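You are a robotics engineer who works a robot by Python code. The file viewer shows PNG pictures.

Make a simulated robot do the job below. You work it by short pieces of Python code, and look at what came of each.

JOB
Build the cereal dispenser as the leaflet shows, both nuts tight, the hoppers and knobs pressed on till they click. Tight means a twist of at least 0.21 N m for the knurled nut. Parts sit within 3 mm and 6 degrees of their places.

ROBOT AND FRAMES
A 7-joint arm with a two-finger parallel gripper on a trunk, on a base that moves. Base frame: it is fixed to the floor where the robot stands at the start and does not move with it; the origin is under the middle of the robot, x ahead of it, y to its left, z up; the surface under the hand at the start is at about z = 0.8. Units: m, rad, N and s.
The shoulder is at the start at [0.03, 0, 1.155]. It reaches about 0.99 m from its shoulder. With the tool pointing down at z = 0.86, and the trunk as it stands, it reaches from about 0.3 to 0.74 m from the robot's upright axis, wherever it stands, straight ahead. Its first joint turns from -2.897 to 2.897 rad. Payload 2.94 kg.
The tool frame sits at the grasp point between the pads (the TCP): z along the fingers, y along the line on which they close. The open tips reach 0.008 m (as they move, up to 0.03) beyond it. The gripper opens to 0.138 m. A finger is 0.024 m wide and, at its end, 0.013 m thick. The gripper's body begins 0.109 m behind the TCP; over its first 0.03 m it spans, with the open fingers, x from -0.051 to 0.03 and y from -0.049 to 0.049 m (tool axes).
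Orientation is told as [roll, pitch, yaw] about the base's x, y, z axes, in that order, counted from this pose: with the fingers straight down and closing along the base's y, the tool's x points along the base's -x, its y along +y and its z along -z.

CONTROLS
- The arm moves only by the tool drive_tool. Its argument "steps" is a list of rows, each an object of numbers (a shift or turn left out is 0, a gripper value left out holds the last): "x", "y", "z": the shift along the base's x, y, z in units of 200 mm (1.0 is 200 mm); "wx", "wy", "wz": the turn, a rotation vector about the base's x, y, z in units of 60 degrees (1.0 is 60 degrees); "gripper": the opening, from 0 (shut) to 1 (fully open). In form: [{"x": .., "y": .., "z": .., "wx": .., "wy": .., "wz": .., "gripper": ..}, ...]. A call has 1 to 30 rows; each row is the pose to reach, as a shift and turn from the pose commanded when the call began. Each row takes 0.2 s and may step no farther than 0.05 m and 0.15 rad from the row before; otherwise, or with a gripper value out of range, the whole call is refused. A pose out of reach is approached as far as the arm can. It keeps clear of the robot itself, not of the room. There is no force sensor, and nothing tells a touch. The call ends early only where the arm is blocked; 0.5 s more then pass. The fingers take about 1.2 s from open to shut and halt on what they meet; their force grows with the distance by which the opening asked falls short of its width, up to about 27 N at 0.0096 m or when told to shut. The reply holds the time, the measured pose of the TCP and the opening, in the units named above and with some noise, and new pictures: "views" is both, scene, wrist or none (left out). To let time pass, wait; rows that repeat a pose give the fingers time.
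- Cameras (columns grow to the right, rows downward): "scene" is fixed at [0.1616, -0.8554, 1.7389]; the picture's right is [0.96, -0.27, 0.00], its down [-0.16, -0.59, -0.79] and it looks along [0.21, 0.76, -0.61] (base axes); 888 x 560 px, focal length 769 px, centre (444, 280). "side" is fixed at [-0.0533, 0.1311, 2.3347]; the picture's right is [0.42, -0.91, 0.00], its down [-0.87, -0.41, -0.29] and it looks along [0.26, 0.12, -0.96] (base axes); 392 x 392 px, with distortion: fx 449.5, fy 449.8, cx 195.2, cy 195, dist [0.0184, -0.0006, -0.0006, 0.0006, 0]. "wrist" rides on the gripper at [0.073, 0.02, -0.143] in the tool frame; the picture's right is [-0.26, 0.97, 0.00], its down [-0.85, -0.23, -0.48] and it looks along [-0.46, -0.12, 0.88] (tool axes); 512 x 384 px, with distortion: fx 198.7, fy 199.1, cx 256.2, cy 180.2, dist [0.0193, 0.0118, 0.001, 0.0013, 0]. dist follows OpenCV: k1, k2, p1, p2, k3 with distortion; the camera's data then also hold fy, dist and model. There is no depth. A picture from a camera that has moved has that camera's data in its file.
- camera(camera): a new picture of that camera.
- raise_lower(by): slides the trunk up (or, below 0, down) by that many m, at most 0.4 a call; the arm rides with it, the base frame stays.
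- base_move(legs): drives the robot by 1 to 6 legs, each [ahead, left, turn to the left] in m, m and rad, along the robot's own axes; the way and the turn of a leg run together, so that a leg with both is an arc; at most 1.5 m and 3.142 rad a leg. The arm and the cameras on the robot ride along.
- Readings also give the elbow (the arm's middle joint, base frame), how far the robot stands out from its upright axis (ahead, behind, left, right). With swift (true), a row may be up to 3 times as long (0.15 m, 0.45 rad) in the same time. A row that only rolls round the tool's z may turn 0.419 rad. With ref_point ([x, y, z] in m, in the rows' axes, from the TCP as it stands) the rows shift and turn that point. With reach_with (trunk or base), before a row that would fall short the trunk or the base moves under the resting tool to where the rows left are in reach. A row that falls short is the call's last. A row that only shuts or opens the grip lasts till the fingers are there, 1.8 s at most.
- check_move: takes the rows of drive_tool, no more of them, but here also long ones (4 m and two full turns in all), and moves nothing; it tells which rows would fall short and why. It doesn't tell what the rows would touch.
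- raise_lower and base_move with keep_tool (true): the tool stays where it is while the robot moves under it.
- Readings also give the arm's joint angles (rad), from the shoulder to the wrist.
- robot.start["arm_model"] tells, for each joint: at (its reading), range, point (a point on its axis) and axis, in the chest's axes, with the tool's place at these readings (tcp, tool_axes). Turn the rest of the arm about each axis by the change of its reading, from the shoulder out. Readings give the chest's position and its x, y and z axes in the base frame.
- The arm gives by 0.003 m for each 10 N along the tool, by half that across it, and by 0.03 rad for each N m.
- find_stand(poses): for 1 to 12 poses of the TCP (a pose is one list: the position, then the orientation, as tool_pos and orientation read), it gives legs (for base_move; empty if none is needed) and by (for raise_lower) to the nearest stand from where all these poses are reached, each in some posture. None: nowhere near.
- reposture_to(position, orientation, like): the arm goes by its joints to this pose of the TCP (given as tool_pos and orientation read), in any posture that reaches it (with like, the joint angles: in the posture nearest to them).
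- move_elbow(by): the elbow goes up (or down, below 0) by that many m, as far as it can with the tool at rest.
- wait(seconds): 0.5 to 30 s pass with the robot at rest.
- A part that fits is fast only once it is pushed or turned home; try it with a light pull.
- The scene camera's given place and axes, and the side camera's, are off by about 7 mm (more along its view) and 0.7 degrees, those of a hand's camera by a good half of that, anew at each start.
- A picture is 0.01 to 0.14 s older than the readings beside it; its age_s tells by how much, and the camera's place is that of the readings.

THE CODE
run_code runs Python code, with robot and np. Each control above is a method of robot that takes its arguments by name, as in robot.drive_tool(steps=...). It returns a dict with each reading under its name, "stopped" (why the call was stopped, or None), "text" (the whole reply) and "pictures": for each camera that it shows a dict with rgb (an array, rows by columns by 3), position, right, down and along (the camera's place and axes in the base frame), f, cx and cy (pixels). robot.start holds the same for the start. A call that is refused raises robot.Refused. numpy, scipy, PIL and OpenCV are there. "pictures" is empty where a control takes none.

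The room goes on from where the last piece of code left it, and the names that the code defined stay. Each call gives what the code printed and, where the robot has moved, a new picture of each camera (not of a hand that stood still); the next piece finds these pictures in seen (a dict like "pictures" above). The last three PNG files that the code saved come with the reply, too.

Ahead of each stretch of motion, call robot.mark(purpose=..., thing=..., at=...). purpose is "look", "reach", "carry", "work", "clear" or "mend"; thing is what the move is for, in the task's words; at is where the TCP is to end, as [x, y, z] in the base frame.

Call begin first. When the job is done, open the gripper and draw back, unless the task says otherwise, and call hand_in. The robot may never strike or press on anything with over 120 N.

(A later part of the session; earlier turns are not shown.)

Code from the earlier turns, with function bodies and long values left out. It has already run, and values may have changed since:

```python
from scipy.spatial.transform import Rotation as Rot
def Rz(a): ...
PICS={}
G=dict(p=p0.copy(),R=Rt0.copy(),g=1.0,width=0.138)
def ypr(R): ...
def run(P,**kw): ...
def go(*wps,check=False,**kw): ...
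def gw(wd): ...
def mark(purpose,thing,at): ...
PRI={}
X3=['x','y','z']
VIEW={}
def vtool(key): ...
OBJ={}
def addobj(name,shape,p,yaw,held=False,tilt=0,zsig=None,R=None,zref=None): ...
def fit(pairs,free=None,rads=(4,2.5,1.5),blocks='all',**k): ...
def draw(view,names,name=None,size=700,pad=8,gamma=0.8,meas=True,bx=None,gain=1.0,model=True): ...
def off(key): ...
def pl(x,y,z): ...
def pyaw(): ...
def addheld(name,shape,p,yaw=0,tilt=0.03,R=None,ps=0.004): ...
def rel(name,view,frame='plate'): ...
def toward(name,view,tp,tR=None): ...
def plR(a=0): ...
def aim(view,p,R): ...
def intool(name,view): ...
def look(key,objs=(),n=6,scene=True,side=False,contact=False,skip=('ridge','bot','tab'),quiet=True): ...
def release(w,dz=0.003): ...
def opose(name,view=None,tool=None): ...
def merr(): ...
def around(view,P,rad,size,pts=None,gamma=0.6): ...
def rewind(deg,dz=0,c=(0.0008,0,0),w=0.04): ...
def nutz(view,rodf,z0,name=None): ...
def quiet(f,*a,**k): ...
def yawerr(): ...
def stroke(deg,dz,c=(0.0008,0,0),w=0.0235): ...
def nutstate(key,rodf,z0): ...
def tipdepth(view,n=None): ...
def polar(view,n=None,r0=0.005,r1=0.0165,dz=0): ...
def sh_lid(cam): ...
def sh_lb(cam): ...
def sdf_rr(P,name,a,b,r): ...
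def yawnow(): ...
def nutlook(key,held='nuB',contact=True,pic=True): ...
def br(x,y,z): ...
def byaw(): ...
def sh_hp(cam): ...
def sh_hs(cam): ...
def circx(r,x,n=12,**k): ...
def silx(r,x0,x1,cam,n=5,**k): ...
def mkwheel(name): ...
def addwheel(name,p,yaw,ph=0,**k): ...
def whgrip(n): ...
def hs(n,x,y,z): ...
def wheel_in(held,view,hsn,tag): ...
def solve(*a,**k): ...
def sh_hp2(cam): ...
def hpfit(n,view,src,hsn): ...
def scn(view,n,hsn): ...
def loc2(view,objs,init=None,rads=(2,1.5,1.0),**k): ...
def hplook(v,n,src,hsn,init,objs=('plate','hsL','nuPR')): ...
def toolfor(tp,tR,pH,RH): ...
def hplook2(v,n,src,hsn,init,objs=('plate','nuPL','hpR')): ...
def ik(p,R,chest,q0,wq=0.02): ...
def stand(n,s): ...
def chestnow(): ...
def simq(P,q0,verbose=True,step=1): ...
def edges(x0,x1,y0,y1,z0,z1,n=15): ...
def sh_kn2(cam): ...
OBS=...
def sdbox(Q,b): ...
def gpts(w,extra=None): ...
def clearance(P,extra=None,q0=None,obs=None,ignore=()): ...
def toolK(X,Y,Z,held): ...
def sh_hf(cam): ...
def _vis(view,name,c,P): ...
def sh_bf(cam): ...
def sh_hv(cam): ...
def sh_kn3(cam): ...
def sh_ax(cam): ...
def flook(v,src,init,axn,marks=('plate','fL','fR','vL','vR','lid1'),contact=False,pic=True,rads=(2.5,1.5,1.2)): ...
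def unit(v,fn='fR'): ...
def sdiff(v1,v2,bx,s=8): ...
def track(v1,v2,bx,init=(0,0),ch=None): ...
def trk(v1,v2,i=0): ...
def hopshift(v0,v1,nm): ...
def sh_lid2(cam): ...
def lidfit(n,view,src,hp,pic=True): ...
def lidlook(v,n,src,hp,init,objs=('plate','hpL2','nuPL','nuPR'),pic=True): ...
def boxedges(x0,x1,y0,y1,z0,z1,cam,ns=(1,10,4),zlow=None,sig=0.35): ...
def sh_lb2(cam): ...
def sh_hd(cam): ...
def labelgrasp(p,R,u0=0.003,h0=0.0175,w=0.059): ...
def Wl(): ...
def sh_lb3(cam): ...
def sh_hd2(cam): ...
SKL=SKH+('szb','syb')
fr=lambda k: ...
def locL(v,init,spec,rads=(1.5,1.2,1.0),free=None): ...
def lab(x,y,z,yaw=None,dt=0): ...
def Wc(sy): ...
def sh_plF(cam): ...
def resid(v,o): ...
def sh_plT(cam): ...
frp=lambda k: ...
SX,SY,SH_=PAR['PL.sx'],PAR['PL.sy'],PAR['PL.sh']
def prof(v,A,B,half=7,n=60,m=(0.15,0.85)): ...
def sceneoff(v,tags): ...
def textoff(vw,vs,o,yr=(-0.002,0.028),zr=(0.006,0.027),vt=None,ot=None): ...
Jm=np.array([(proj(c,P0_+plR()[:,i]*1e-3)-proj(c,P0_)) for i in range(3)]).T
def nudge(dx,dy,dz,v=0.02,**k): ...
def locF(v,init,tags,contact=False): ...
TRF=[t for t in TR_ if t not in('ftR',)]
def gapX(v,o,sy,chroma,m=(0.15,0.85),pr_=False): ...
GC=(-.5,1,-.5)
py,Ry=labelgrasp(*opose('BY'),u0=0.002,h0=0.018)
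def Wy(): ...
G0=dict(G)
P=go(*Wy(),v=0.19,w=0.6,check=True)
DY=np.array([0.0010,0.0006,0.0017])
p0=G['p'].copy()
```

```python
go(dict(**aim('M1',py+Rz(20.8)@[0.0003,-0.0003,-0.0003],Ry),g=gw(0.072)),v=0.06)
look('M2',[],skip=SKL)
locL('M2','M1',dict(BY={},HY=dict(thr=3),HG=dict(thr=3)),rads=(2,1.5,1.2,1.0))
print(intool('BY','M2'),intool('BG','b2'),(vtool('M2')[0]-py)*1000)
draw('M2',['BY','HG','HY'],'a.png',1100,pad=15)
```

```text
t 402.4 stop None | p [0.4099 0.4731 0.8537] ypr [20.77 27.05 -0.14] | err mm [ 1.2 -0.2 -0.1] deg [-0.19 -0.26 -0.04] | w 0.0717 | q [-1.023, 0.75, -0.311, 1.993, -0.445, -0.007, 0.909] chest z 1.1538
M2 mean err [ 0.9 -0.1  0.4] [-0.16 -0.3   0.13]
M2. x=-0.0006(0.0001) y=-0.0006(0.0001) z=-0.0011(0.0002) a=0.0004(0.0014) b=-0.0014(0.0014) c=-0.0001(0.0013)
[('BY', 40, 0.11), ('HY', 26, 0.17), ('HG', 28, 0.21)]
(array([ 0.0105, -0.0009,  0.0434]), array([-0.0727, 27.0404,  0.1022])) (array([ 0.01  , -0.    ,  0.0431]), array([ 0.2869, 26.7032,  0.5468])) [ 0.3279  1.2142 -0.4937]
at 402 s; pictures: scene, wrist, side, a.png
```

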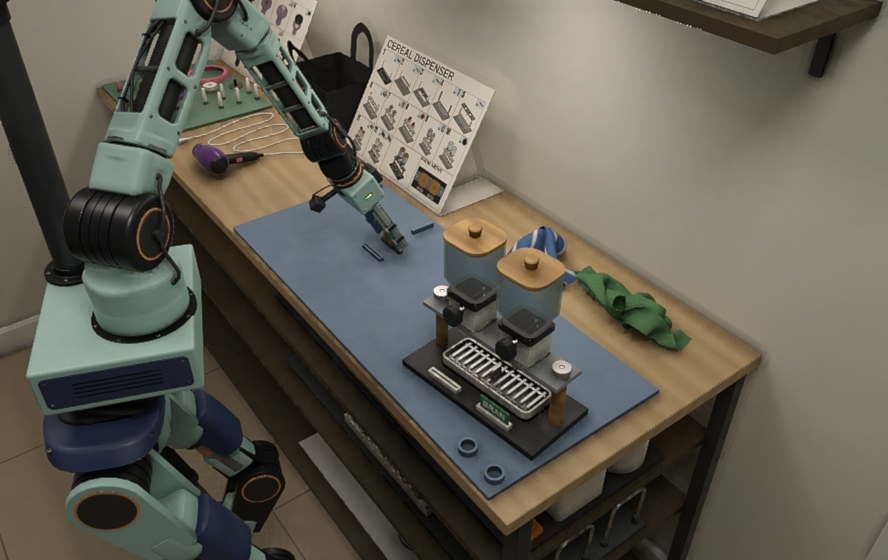

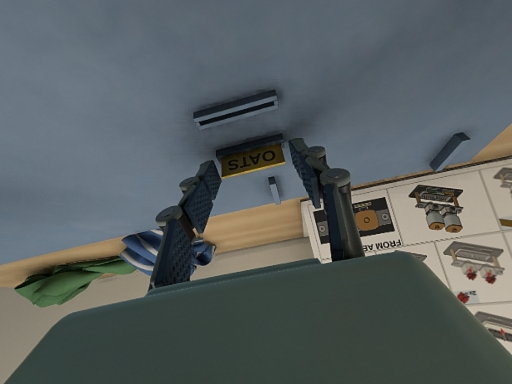

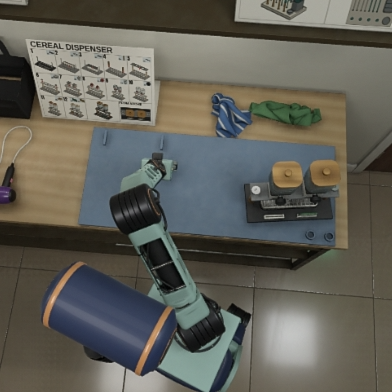

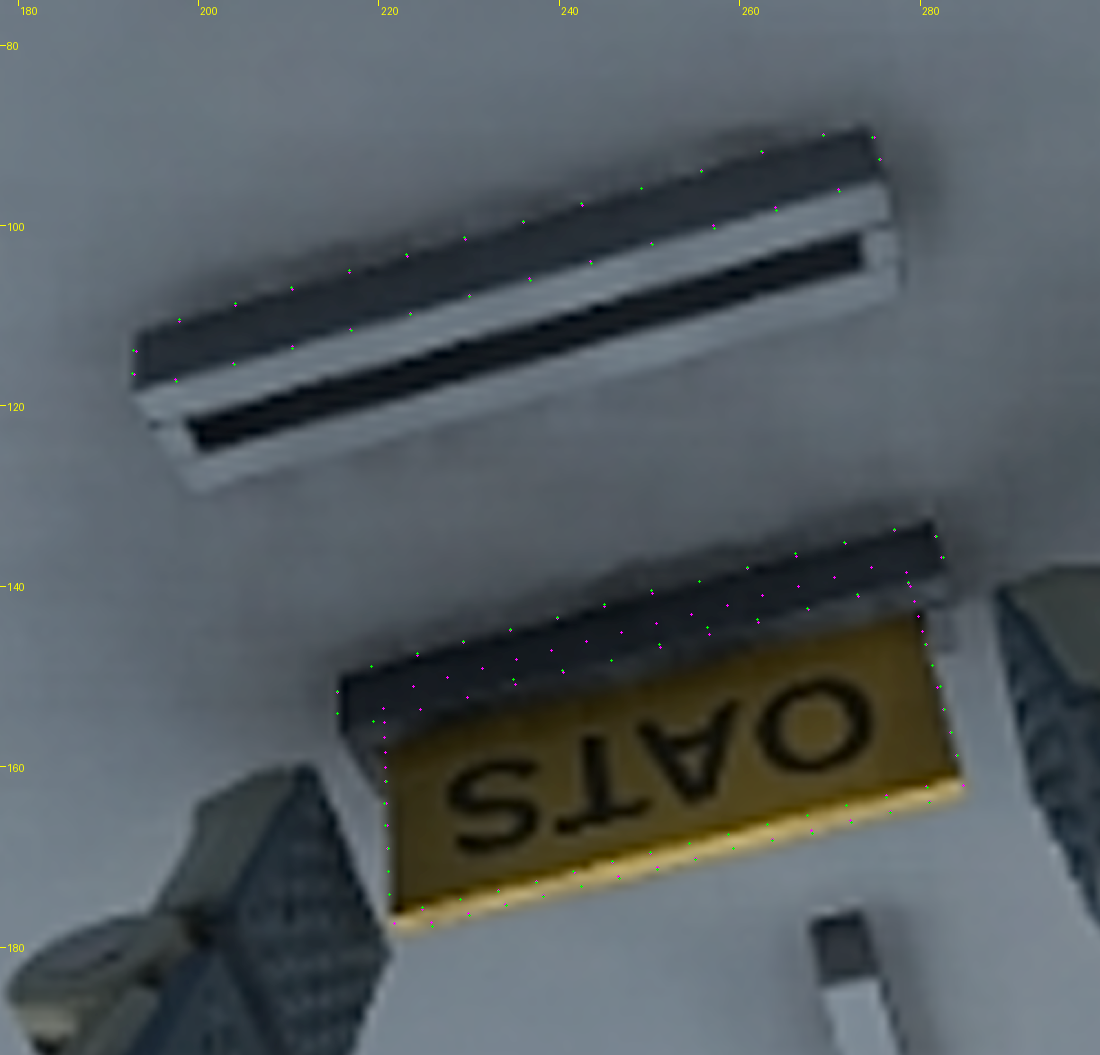

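```python
pc=G['p']+G['R'][:,1]*(-0.0010)
run([(pc,G['R'],gw(0.066)),(pc,G['R'],gw(0.053))])
look('M3',[],skip=SKL,contact=True)
locL('M3','M2',dict(HY=dict(thr=3),HG=dict(thr=3),BY=dict(tags=('cy','sy'))),rads=(2,1.5,1.2,1.0))
print(intool('BY','M3'),intool('BG','b3'))
draw('M3',['BY','HG','HY'],'a.png',1100,pad=15)
```

```text
t 403.5 stop None | p [0.4107 0.4728 0.8526] ypr [20.71 26.59  0.3 ] | err mm [ 1.6  0.4 -1.2] deg [0.01 0.31 0.1 ] | w 0.06 | q [-0.998, 0.745, -0.29, 1.991, -0.45, -0.002, 0.902] chest z 1.1538
M3 mean err [ 1.1  0.2 -0.3] [0.01 0.19 0.17]
M3. x=-0.0012(0.0002) y=-0.0008(0.0001) z=-0.0003(0.0002) a=0.0004(0.0014) b=-0.0011(0.0014) c=-0.0002(0.0013)
[('HY', 24, 0.18), ('HG', 28, 0.16), ('BY', 28, 0.09)]
(array([ 0.0103, -0.0002,  0.0437]), array([-0.1091, 26.6279, -0.2536])) (array([0.0106, 0.0003, 0.0434]), array([ 0.3211, 26.6872,  0.5472]))
at 404 s; pictures: scene, wrist, side, a.png
```

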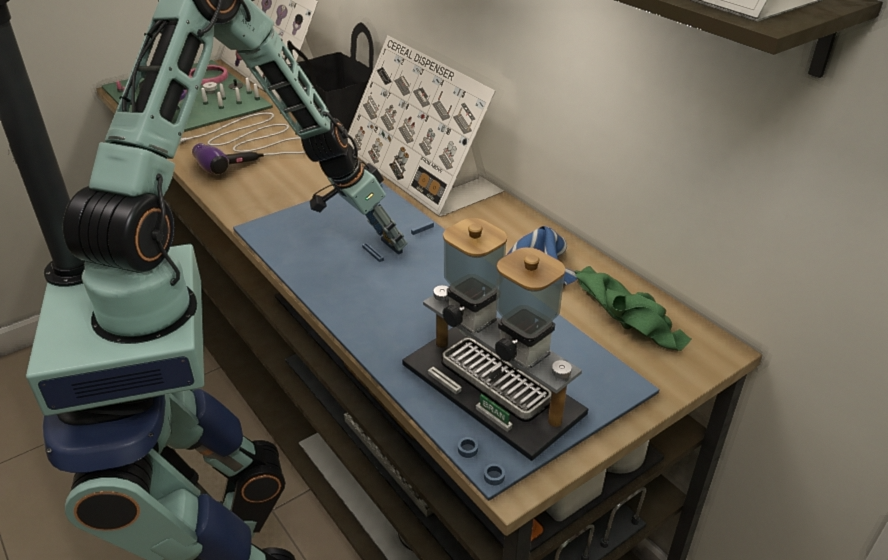

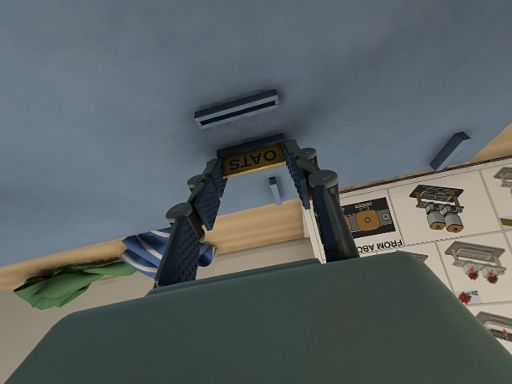

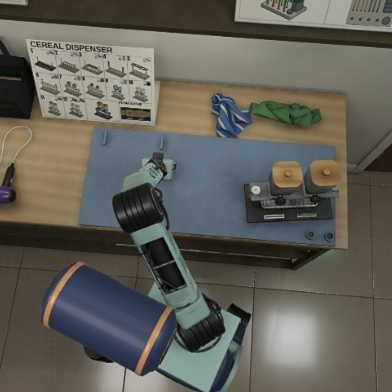

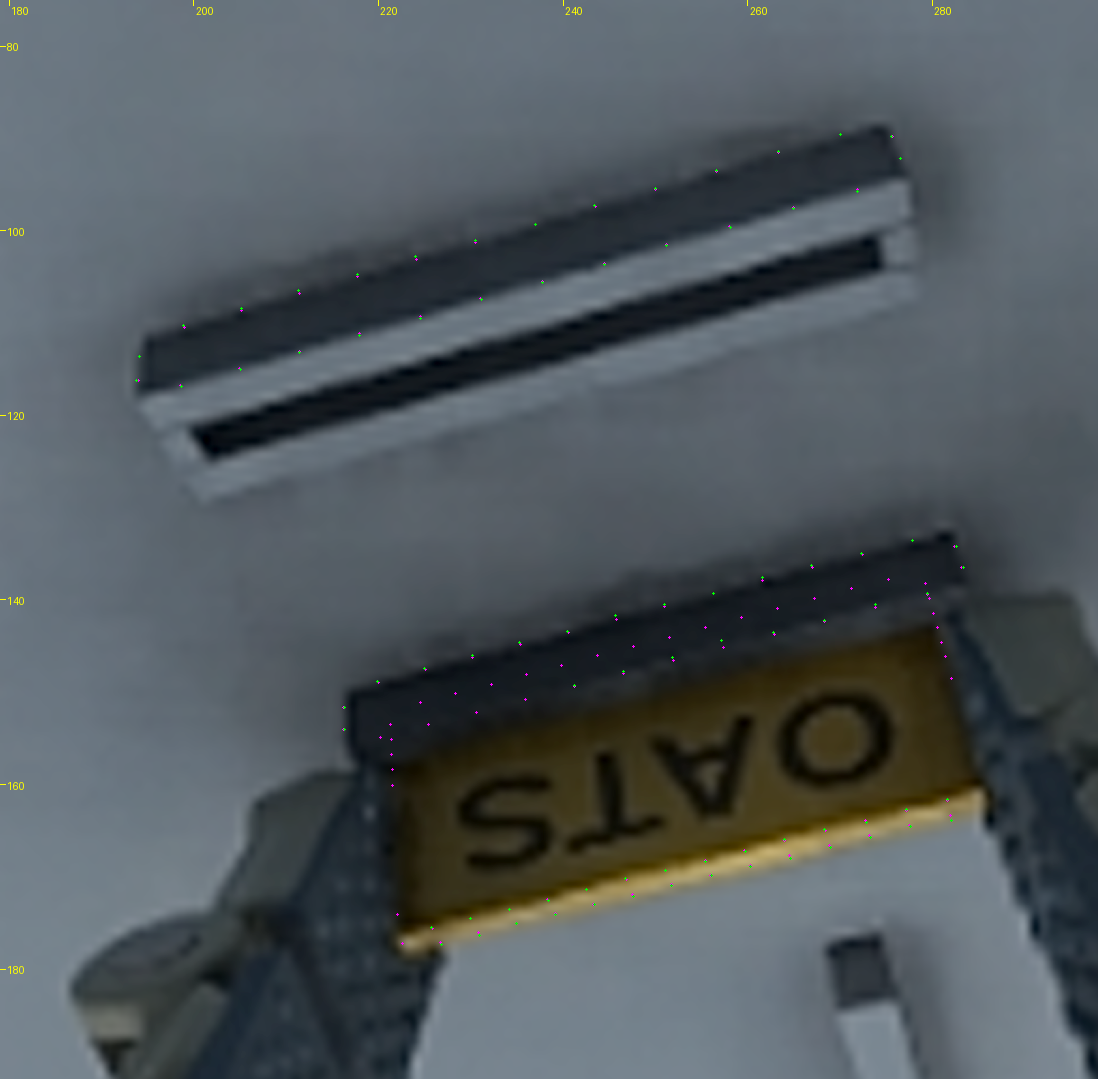

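```python
tp,tR=vtool('M3');p,R=opose('BY')
ph=tR.T@(p-tp);ph[1]=0.0001
addheld('hY','label3',ph,0,tilt=0.02,R=tR.T@R,ps=0.001);OBJ['hY']['nofinger']=True
pH,RH=opose('hY');LBP=edges(-0.0015,0.0015,-0.03,0.03,0,0.031,8)@RH.T+pH
DC=np.array([0.0016,0.0019,0.0014]);XT=-0.0568
p0=G['p'].copy()
Wl2=[dict(p=p0+[0,0,0.014],v=0.04,b=0.005),dict(p=p0+[0,0,0.04],v=0.15,b=0.02),dict(**lab(-0.035,0.27,0.045,yaw=24,dt=12),b=0.07),dict(**lab(-0.078,0.14,0.043,dt=3),b=0.05),dict(**lab(-0.068,SY+0.012,0.034),b=0.02),dict(**lab(XT,SY,0.014),v=0.08)]
P=go(*Wl2,v=0.18,w=0.6,check=True);clearance(P,LBP);q=simq(P,G['q'],step=3)
```

```text
19 rows: every row is in reach
{'hpR': (0.059, 18), 'hpL': (0.039, 18), 'hsR': (0.046, 18), 'hsL': (0.034, 18), 'axR': (0.07, 18), 'axL': (0.044, 15), 'br': (0.026, 11), 'nuR': (0.118, 18), 'nuL': (0.031, 18), 'tray': (0.013, 18), 'plate': (0.015, 18), 'table': (0.007, 0), 'knR': (0.049, 18), 'knL': (0.027, 16), 'lidR': (0.084, 18), 'lidL': (0.065, 14), 'labR': (0.039, 18)}
0 tcp [0.145 0.436 0.039] q [-1.    0.73 -0.29  2.   -0.45  0.01  0.9 ] e 0.000 d 0.442 elb [-0.16  0.46  0.58]
3 tcp [0.126 0.418 0.074] q [-0.91  0.6  -0.22  2.07 -0.48  0.08  0.85] e 0.000 d 0.421 elb [-0.19  0.42  0.61]
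6 tcp [0.05  0.348 0.082] q [-0.57  0.44 -0.03  2.28 -0.54  0.08  0.68] e 0.000 d 0.358 elb [-0.22  0.35  0.64]
9 tcp [-0.021  0.275  0.089] q [-0.03  0.34  0.3   2.44 -0.53  0.11  0.39] e 0.000 d 0.309 elb [-0.26  0.28  0.66]
12 tcp [-0.067  0.184  0.09 ] q [ 0.66  0.37  0.63  2.51 -0.65  0.03  0.08] e 0.000 d 0.285 elb [-0.32  0.21  0.66]
15 tcp [-0.078  0.087  0.081] q [ 1.14  0.6   0.84  2.38 -0.81  0.09 -0.16] e 0.000 d 0.327 elb [-0.39  0.12  0.62]
18 tcp [-0.065  0.057  0.059] q [ 1.09  0.7   0.76  2.28 -0.85  0.09 -0.19] e 0.000 d 0.357 elb [-0.38  0.09  0.59]
at 404 s; pictures: scene, wrist, side
```

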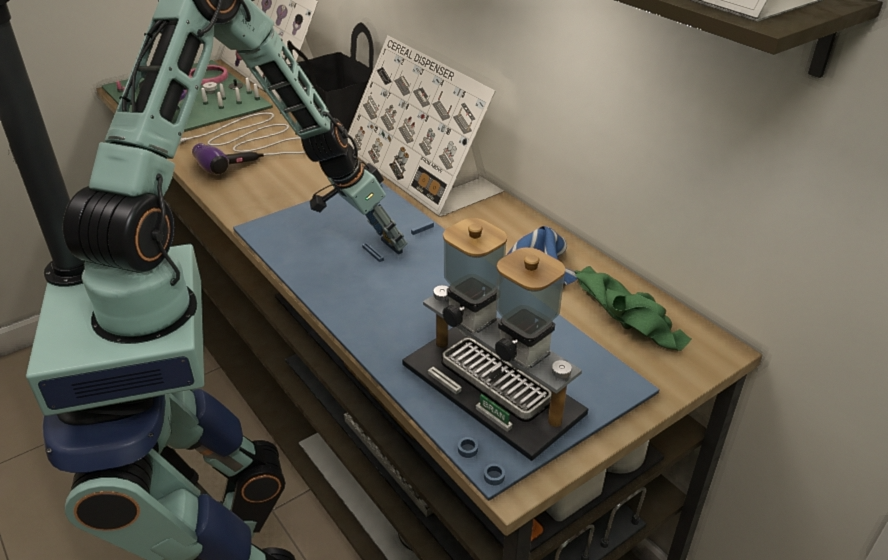

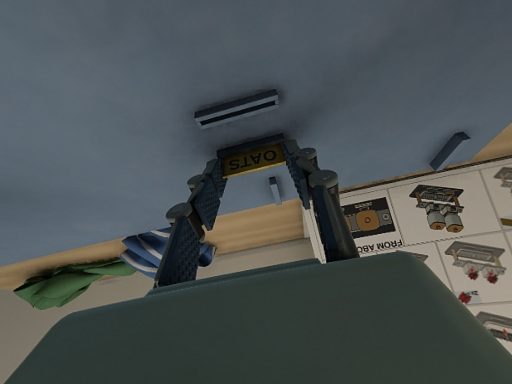

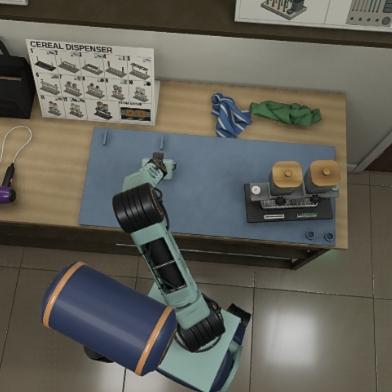

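```python
mark('carry','yellow OATS label',lab(XT,SY,0.001)['p'])
go(*Wl2,v=0.18,w=0.6)
TLF=['pb','pt','ps','fbL','enL','evL','fbR','enR','evR','ifR']
locF('M4','L5',TLF)
print(rel('hY','M4'),SX,SY)
YC=(.5,.5,-1);print(gapX('M4','hY',1,YC,pr_=True))
draw('M4',['hY'],'a.png',1300,bx=(210,120,295,185),gamma=0.6)
draw('M4',['plF'],'b.png',1600,bx=(20,70,400,230),gamma=0.6)
```

```text
t 407.8 stop None | p [0.4041 0.0387 0.8802] ypr [28.22 26.43  0.  ] | err mm [-0.3 -0.  -1.2] deg [-0.27  0.08 -0.25] | w 0.06 | q [1.084, 0.688, 0.75, 2.286, -0.805, 0.079, -0.225] chest z 1.1538
M4 mean err [-0.4 -0.8 -0.2] [-0.24 -0.01 -0.22]
M4. x=-0.0013(0.0001) y=-0.0009(0.0001) z=-0.0009(0.0001) a=-0.0014(0.0010) b=-0.0003(0.0013) c=-0.0008(0.0008)
M4 plF pb:30,-0.01±0.07 pt:30,0.25±0.18 ps:16,0.04±0.20 fbL:14,0.14±0.09 enL:6,-0.06±0.06 evL:6,0.25±0.10 fbR:14,0.17±0.06 ifR:14,0.05±0.09 enR:5,-0.01±0.34 evR:6,0.34±0.29
(array([-0.0565,  0.0564,  0.0144]), array([-0.2615,  0.1263, -0.2931])) -0.05572875192692658 0.056196528651774026
-7.0 [62. 60. 54.] 7.6
-6.5 [68. 66. 59.] 8.2
-6.0 [69. 67. 59.] 8.5
-5.5 [68. 65. 58.] 8.4
-5.0 [65. 63. 56.] 8.0
-4.5 [56. 53. 47.] 7.3
-4.0 [39. 36. 31.] 6.4
-3.5 [24. 22. 18.] 5.6
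-3.0 [19. 17. 13.] 5.1
-2.5 [19. 17. 13.] 5.3
-2.0 [22. 20. 15.] 6.2
-1.5 [29. 27. 20.] 8.2
-1.0 [41. 37. 28.] 11.3
-0.5 [49. 44. 31.] 15.5
0.0 [49. 43. 26.] 20.2
0.5 [46. 39. 18.] 24.4
1.0 [45. 37. 13.] 27.6
1.5 [46. 37. 12.] 29.9
2.0 [48. 39. 12.] 31.3
2.5 [49. 39. 12.] 32.1
3.0 [49. 40. 12.] 32.7
3.5 [50. 41. 12.] 33.1
4.0 [51. 41. 13.] 33.5
4.5 [52. 42. 13.] 33.8
5.0 [52. 42. 13.] 34.0
5.5 [53. 43. 13.] 34.3
6.0 [53. 43. 13.] 34.6
6.5 [53. 43. 13.] 34.8
7.0 [54. 44. 14.] 35.1
(np.float64(0.01), np.float64(-4.11))
at 408 s; pictures: scene, wrist, side, a.png, b.png
```

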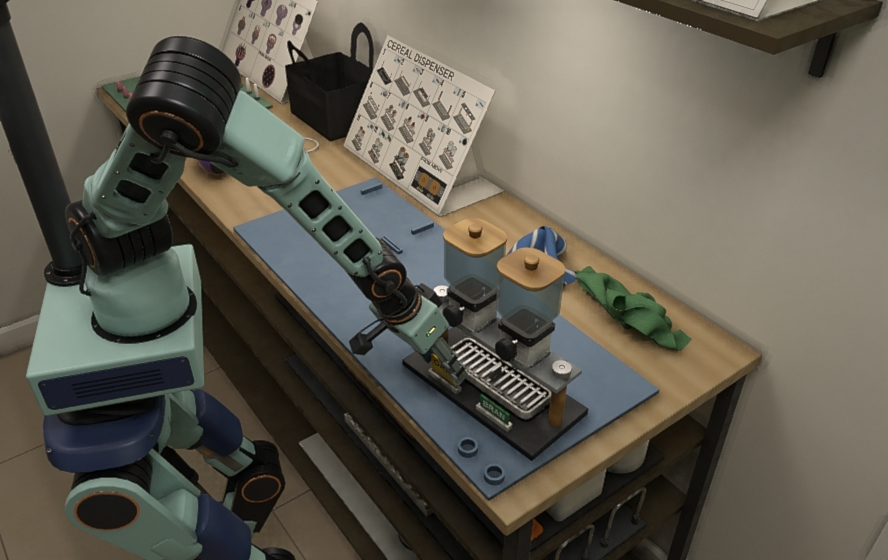

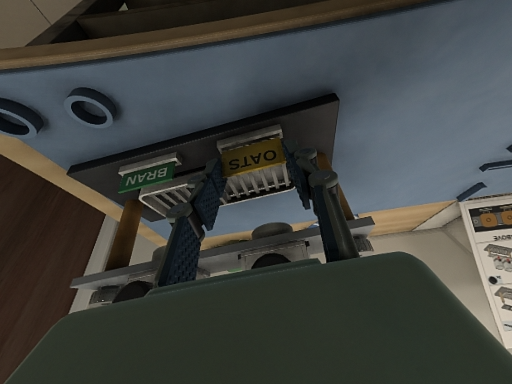

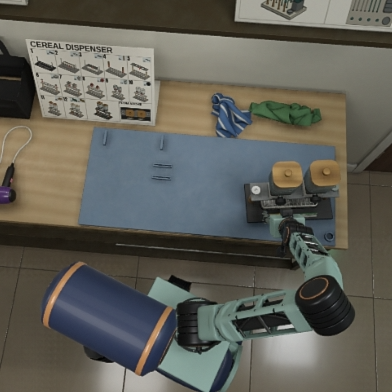

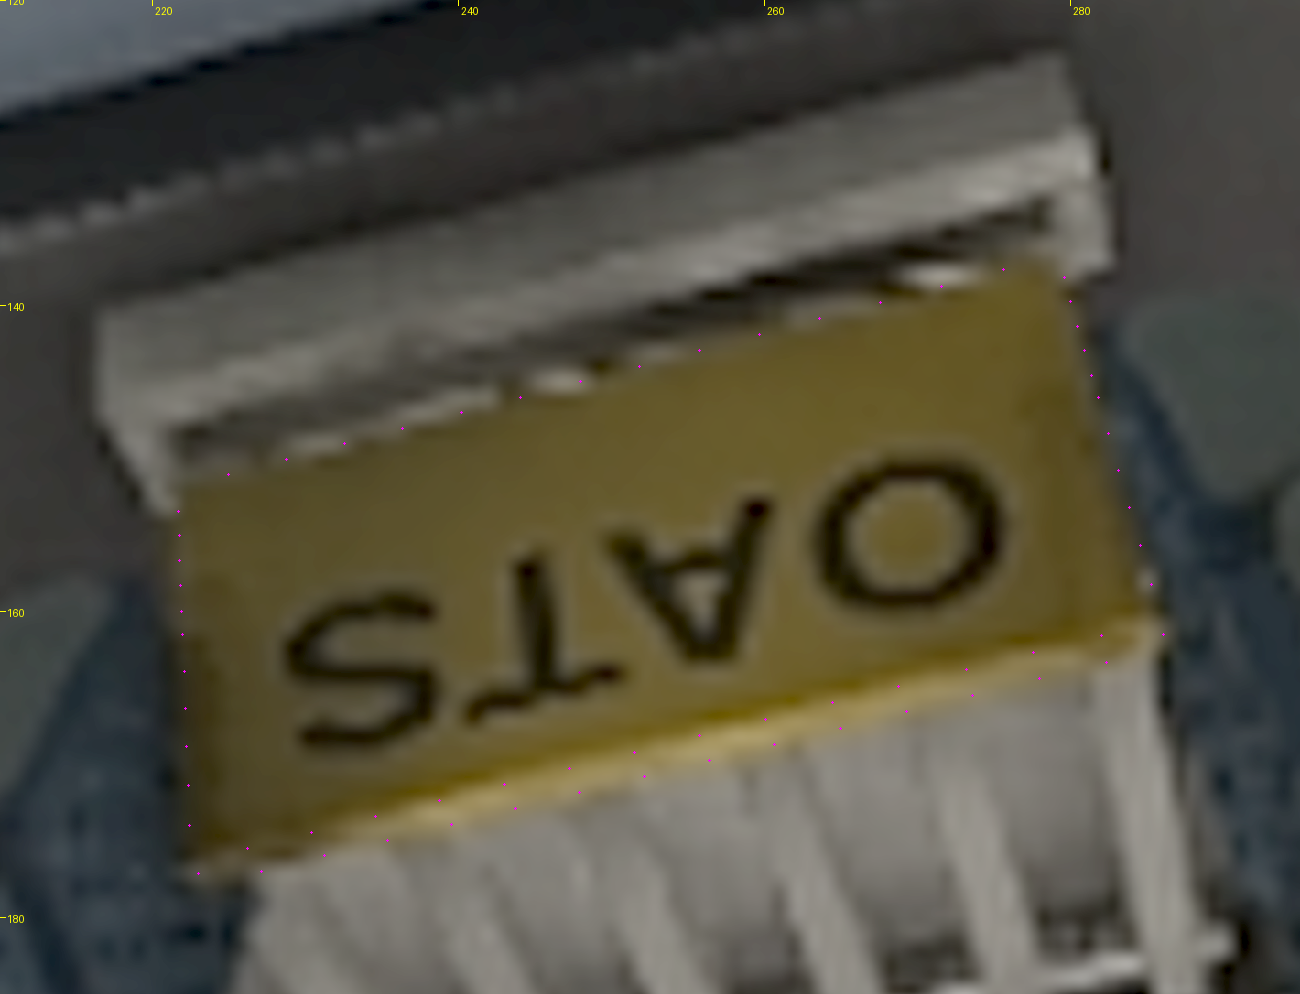

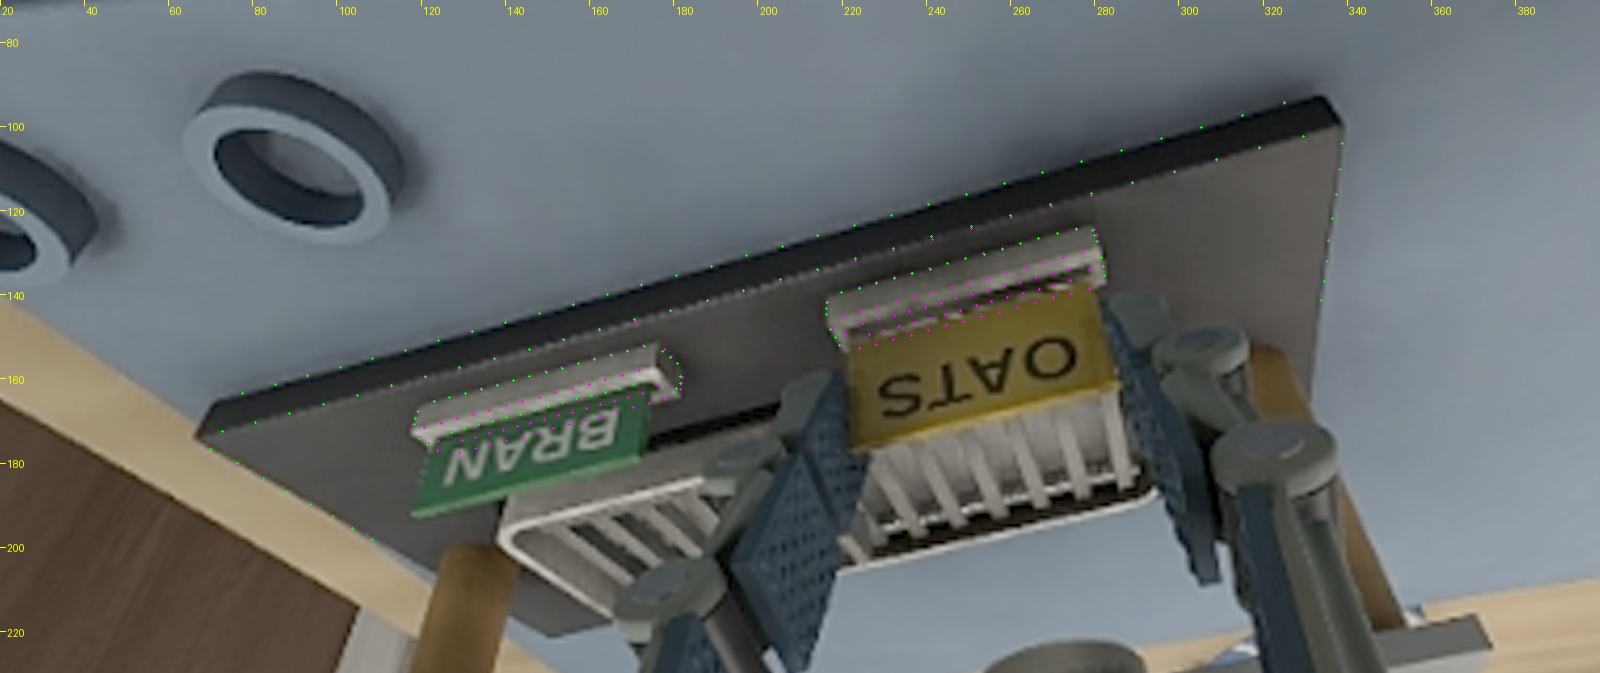

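```python
for v in('b4','L5','L6','L7','L8','L9','L10'):
    pc,Rc=PICS[v]['est']['cmd'];ph,Rh=opose('hG');x=plR().T@(pc+Rc@ph-pl(0,0,0))
    print(v,(rel('hG',v)[0]*1000).round(2),'cmd',(x*1000).round(2),'diff',((rel('hG',v)[0]-x)*1000).round(2))
pc,Rc=PICS['M4']['est']['cmd'];x=plR().T@(pc+Rc@pH-pl(0,0,0));print((rel('hY','M4')[0]*1000).round(2),((rel('hY','M4')[0]-x)*1000).round(2))
VIEW['M4S']['skip']=('bot',)
so=sceneoff('M4S',('fbL','ftL','ifL','enL','evL','pb'));to=textoff('M4','M4S','hY',yr=(0.008,0.027),zr=(0.006,0.025));print(so,to,np.linalg.solve(Jm[:,[0,2]],to-so[0]))
for m in((0.08,0.3),(0.4,0.6),(0.7,0.92)):print(gapX('M4','hY',1,YC,m),gapX('b4','hG',-1,GC,m))
```

```text
b4 [-57.5  -55.83  13.2 ] cmd [-54.99 -54.72  15.28] diff [-2.51 -1.11 -2.08]
L5 [-55.74 -55.75  10.36] cmd [-52.89 -55.12  11.68] diff [-2.85 -0.64 -1.32]
L6 [-54.89 -56.11   9.98] cmd [-52.79 -55.52   6.68] diff [-2.1  -0.59  3.3 ]
L7 [-55.62 -55.88  10.14] cmd [-53.89 -55.52   9.88] diff [-1.73 -0.36  0.26]
L8 [-56.62 -55.92   9.11] cmd [-55.49 -55.62   9.88] diff [-1.13 -0.3  -0.77]
L9 [-56.72 -56.6    1.19] cmd [-55.19 -55.62   1.28] diff [-1.54 -0.98 -0.09]
L10 [-57.56 -56.68   0.22] cmd [-55.19 -55.62   1.78] diff [-2.38 -1.06 -1.56]
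[-56.49  56.42  14.4 ] [-2.01 -0.69 -1.  ]
(array([-0.0085, -0.4066]), 82, 0.14641281093870412) [-0.1049 -0.396 ] [-0.2307  0.1459]
(np.float64(0.05), np.float64(-4.24)) (np.float64(0.02), np.float64(-2.49))
(np.float64(-0.03), np.float64(-4.08)) (np.float64(-0.04), np.float64(-2.5))
(np.float64(0.06), np.float64(-4.11)) (np.float64(-0.0), np.float64(-2.49))
at 408 s; pictures: t.png
```

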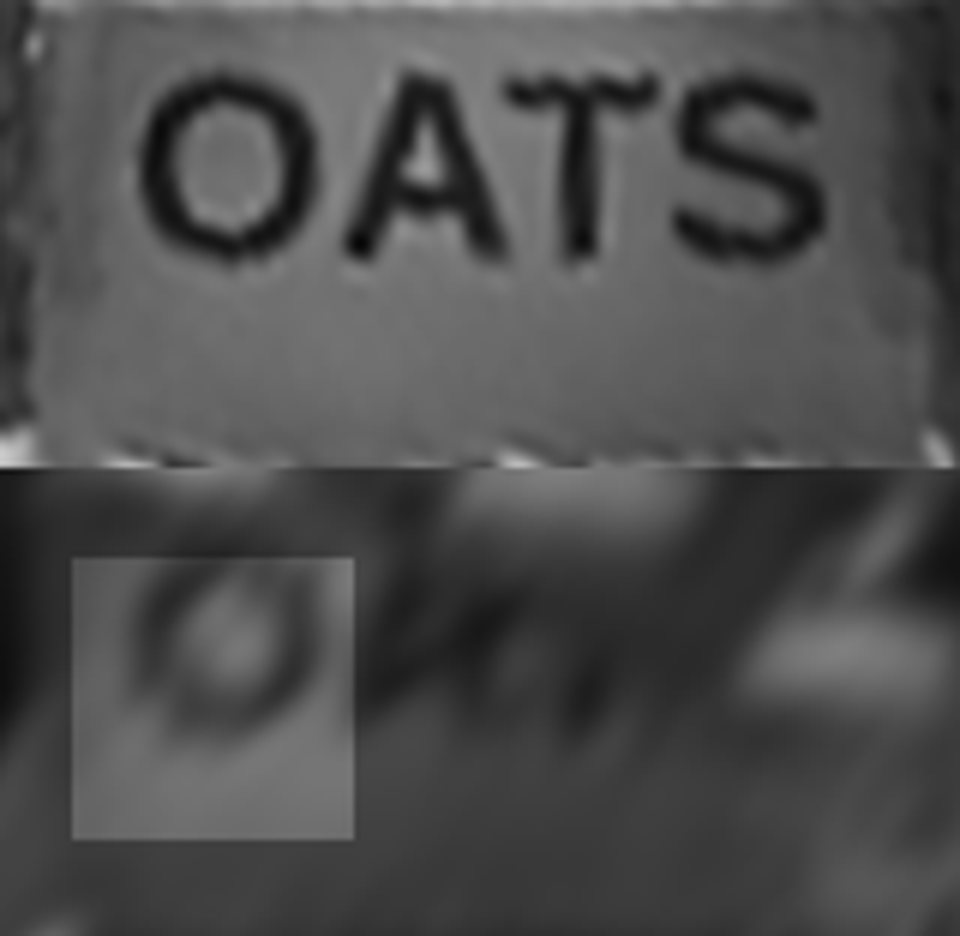

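```python
t_=toward('hY','M4',pl(-0.05625,SY,0.0084),plR()@Rot.from_euler('ZYX',[-0.06,0.1,-0.15],degrees=True).as_matrix())
print((plR().T@(t_['p']-G['p'])*1000).round(2))
go(t_,v=0.012)
print(merr())
locF('M5','M4',TLF,contact=True)
print(rel('hY','M5'),gapX('M5','hY',1,YC))
draw('M5',['hY'],'a.png',1300,bx=(210,120,295,185),gamma=0.6)
```

```text
[ 0.22 -0.36 -6.01]
t 408.5 stop None | p [0.4055 0.0387 0.876 ] ypr [28.72 26.54  0.12] | err mm [0.8 0.2 0.6] deg [-0.27 -0.01  0.1 ] | w 0.06 | q [1.073, 0.702, 0.735, 2.281, -0.812, 0.072, -0.232] chest z 1.1539
[-0.6611 -0.088   1.1864]
M5 mean err [-0.7 -0.1  1.2] [-0.26 -0.01  0.15]
M5. x=-0.0013(0.0001) y=-0.0010(0.0001) z=-0.0009(0.0001) a=-0.0027(0.0010) b=-0.0010(0.0013) c=-0.0008(0.0008)
M5 plF pb:30,0.00±0.09 pt:30,0.28±0.20 ps:16,0.02±0.16 fbL:14,0.19±0.09 enL:6,-0.05±0.12 evL:6,0.27±0.17 fbR:14,0.27±0.09 ifR:14,0.04±0.07 enR:6,0.14±0.34 evR:6,0.14±0.32
(array([-0.0565,  0.0566,  0.0097]), array([ 0.3109,  0.1093, -0.2513])) (np.float64(-0.13), np.float64(-0.79))
at 409 s; pictures: scene, wrist, side, a.png
```

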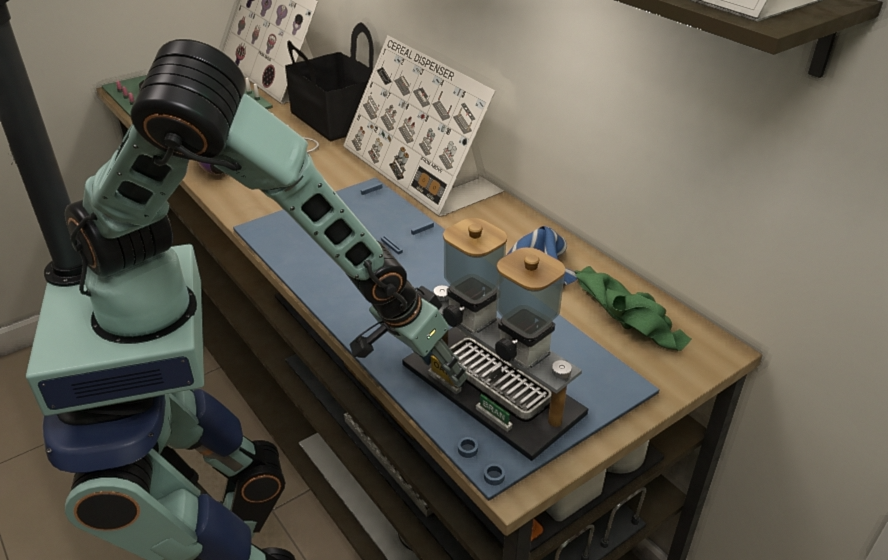

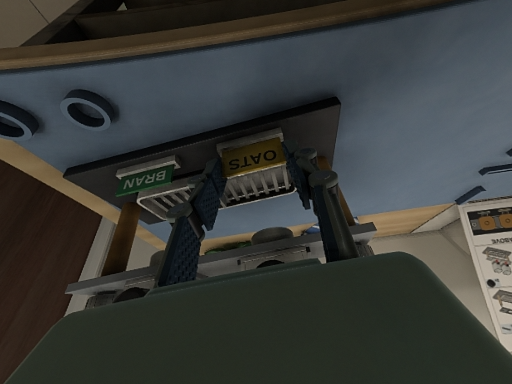

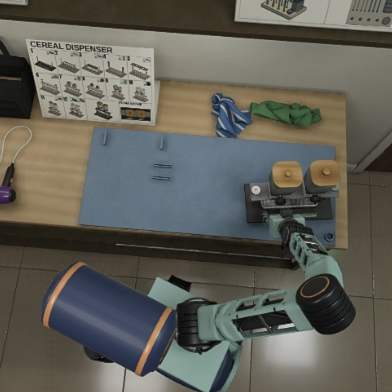

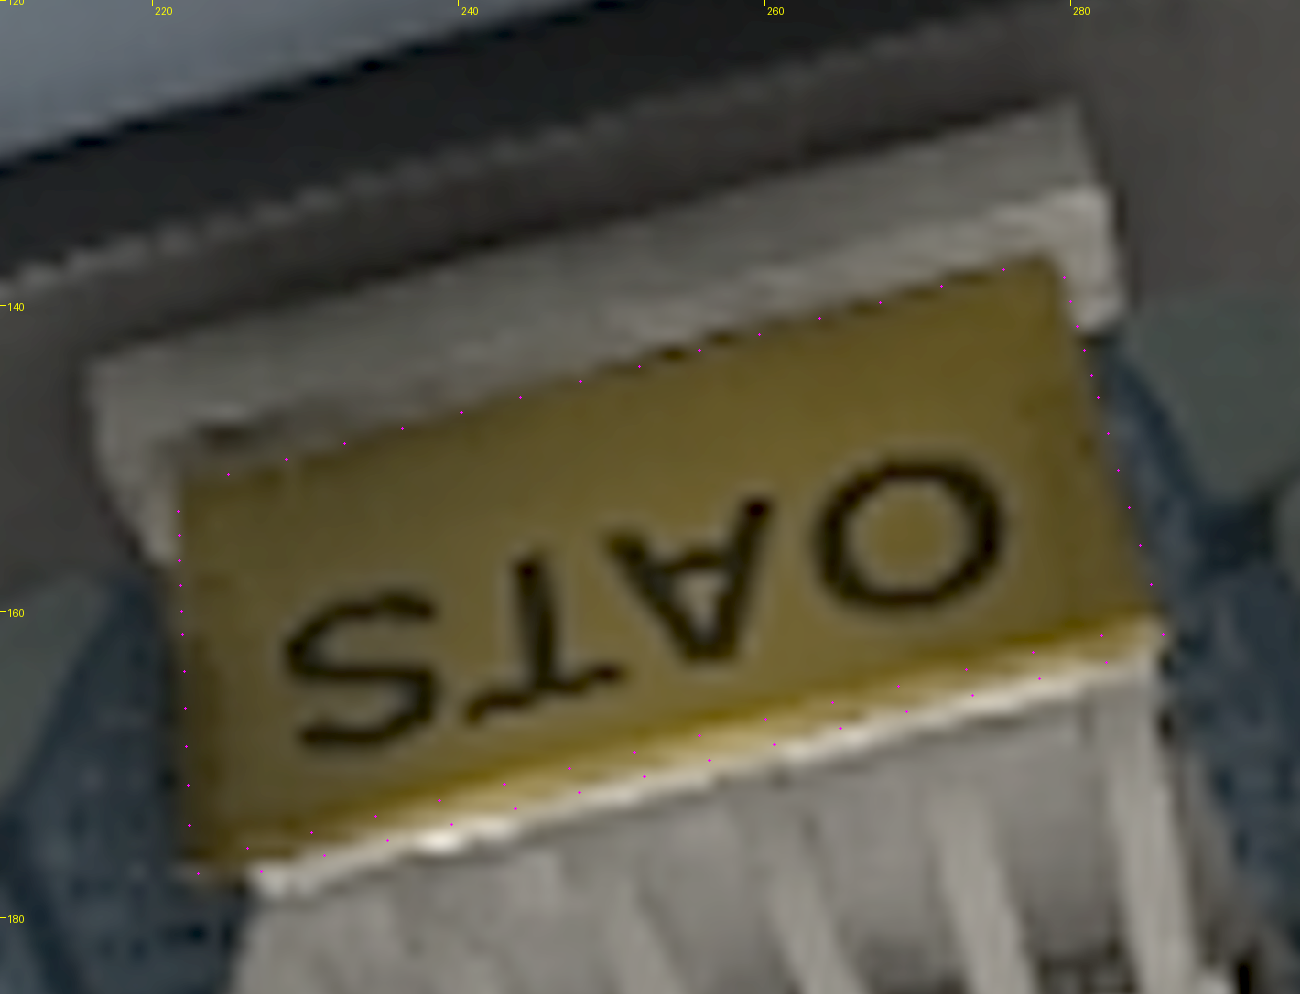

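```python
pb_=G['p']+G['R']@pH;Rn=Rz(-0.2)@G['R']
go(dict(p=pb_-Rn@pH+plR()@np.array([0.55,-0.65,-0.3])*1e-3,R=Rn),v=0.004)
print(merr())
locF('M6','M5',TLF,contact=True)
print(rel('hY','M6'),gapX('M6','hY',1,YC))
draw('M6',['hY'],'a.png',1300,bx=(210,120,295,185),gamma=0.6)
```

```text
t 409.2 stop None | p [0.4042 0.0374 0.8754] ypr [28.34 26.73  0.11] | err mm [-1.3 -0.8  0.3] deg [-0.18 -0.18 -0.08] | w 0.06 | q [1.07, 0.7, 0.73, 2.285, -0.812, 0.061, -0.227] chest z 1.1539
[-1.986  -0.0771  1.2931]
M6 mean err [-2.  -0.1  1.3] [-0.13 -0.25 -0.03]
M6. x=-0.0007(0.0001) y=-0.0007(0.0001) z=-0.0009(0.0001) a=-0.0020(0.0010) b=-0.0006(0.0013) c=-0.0002(0.0008)
M6 plF pb:30,0.01±0.08 pt:30,0.25±0.19 ps:16,0.03±0.17 fbL:14,0.16±0.08 enL:6,-0.08±0.12 evL:6,0.32±0.09 fbR:14,0.15±0.07 ifR:14,0.03±0.08 enR:5,0.06±0.28 evR:6,0.26±0.24
(array([-0.0564,  0.0566,  0.0095]), array([-0.0344, -0.155 , -0.2098])) (np.float64(-0.12), np.float64(-0.86))
at 409 s; pictures: scene, wrist, side, a.png
```

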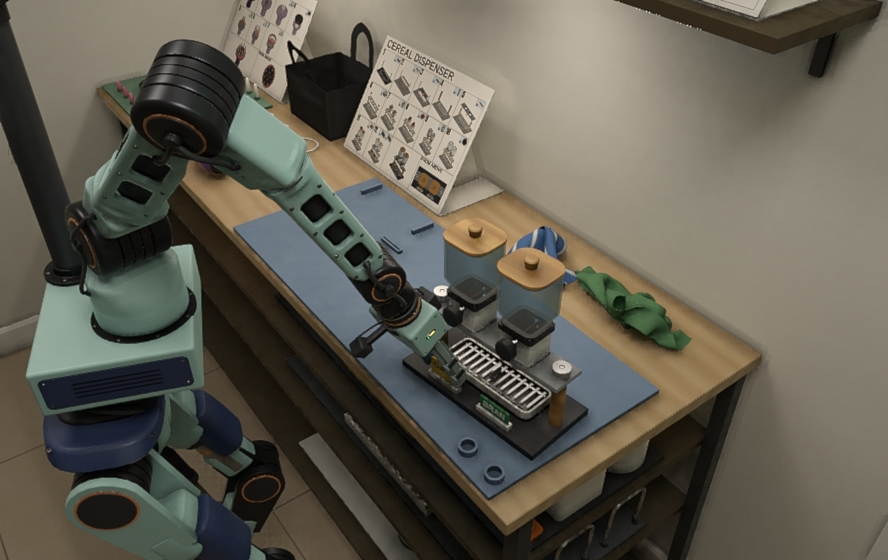

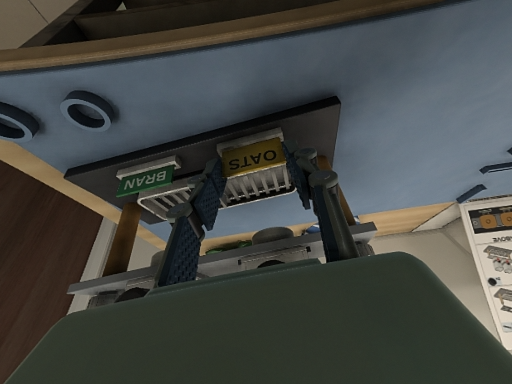

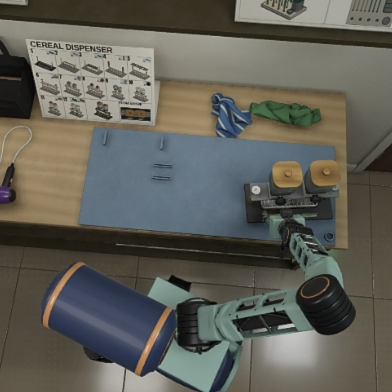

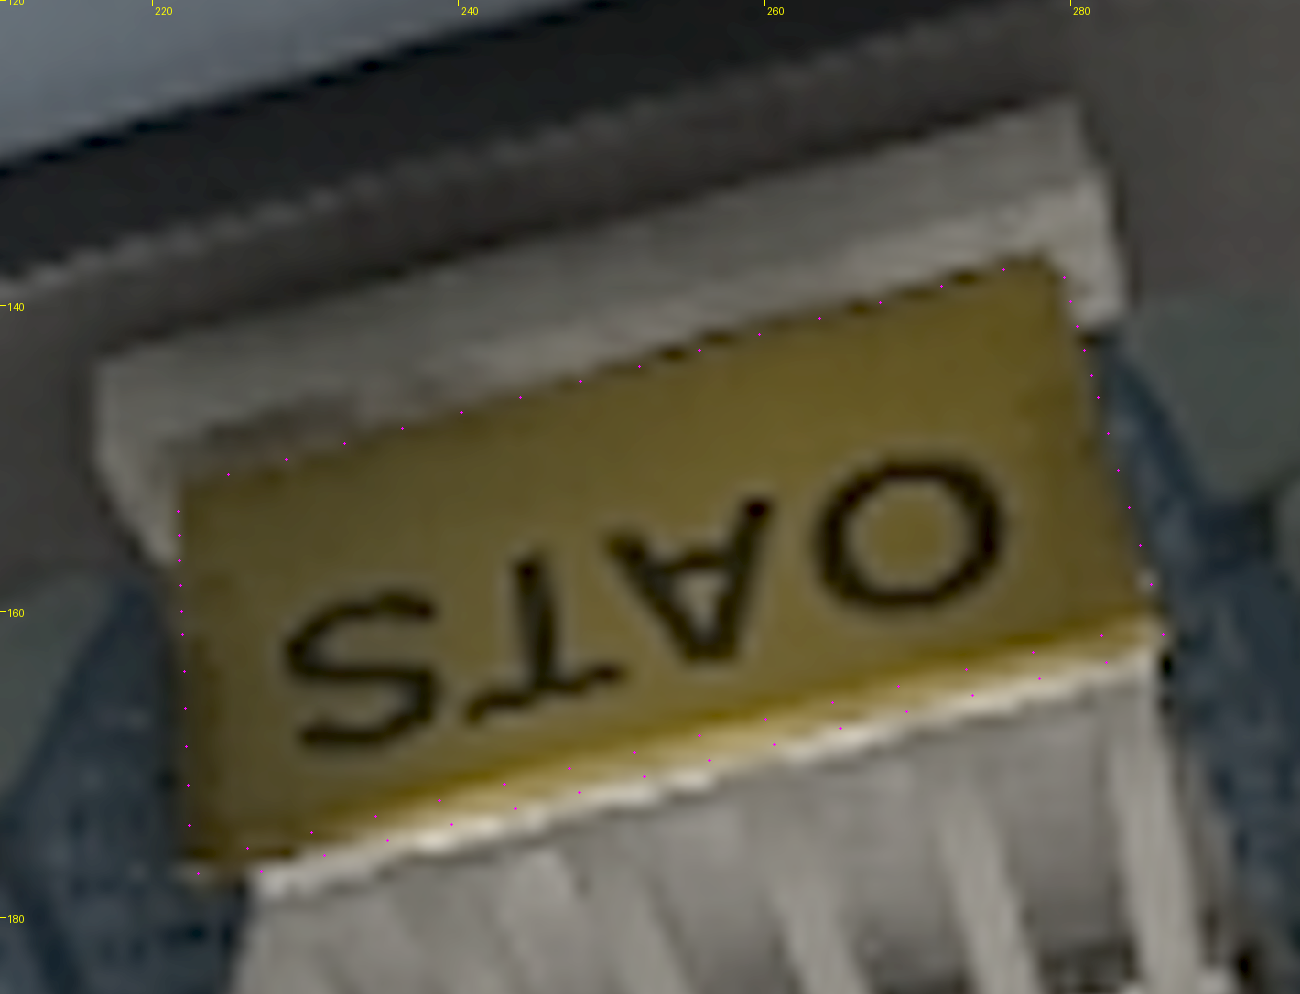

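```python
nudge(0.5,-0.4,-1.2,v=0.004)
print(merr())
locF('M7','M6',TLF,contact=True)
def dd(v):
    pc,Rc=PICS[v]['est']['cmd'];x=plR().T@(pc+Rc@pH-pl(0,0,0));r=rel('hY',v);print(v,(r[0]*1000).round(2),r[1].round(2),'diff',((r[0]-x)*1000).round(2))
for v in('M4','M5','M6','M7'):dd(v)
draw('M7',['hY'],'a.png',1300,bx=(210,120,295,185),gamma=0.6)
```

```text
t 410.1 stop None | p [0.4061 0.0374 0.8729] ypr [28.32 26.52  0.3 ] | err mm [-0.  -0.6 -1.1] deg [-0.13  0.08 -0.02] | w 0.06 | q [1.068, 0.712, 0.73, 2.274, -0.812, 0.072, -0.23] chest z 1.1538
[-0.7852 -0.3828 -0.3366]
M7 mean err [-0.8 -0.4 -0.3] [-0.04  0.11  0.03]
M7. x=-0.0013(0.0001) y=-0.0007(0.0001) z=-0.0010(0.0001) a=-0.0021(0.0010) b=-0.0007(0.0013) c=-0.0014(0.0008)
M7 plF pb:30,0.02±0.08 pt:30,0.31±0.22 ps:16,0.03±0.17 fbL:14,0.18±0.08 enL:6,-0.09±0.22 evL:6,-0.03±0.13 fbR:14,0.16±0.08 ifR:14,0.02±0.08 enR:5,0.10±0.18 evR:5,0.03±0.11
M4 [-56.49  56.42  14.4 ] [-0.26  0.13 -0.29] diff [-2.01 -0.69 -1.  ]
M5 [-56.54  56.59   9.67] [ 0.31  0.11 -0.25] diff [-2.29 -0.3   0.27]
M6 [-56.38  56.56   9.53] [-0.03 -0.16 -0.21] diff [-2.69  0.32  0.44]
M7 [-55.62  55.75   6.58] [-0.05  0.11  0.03] diff [-2.42 -0.09 -1.32]
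at 410 s; pictures: scene, wrist, side, a.png
```

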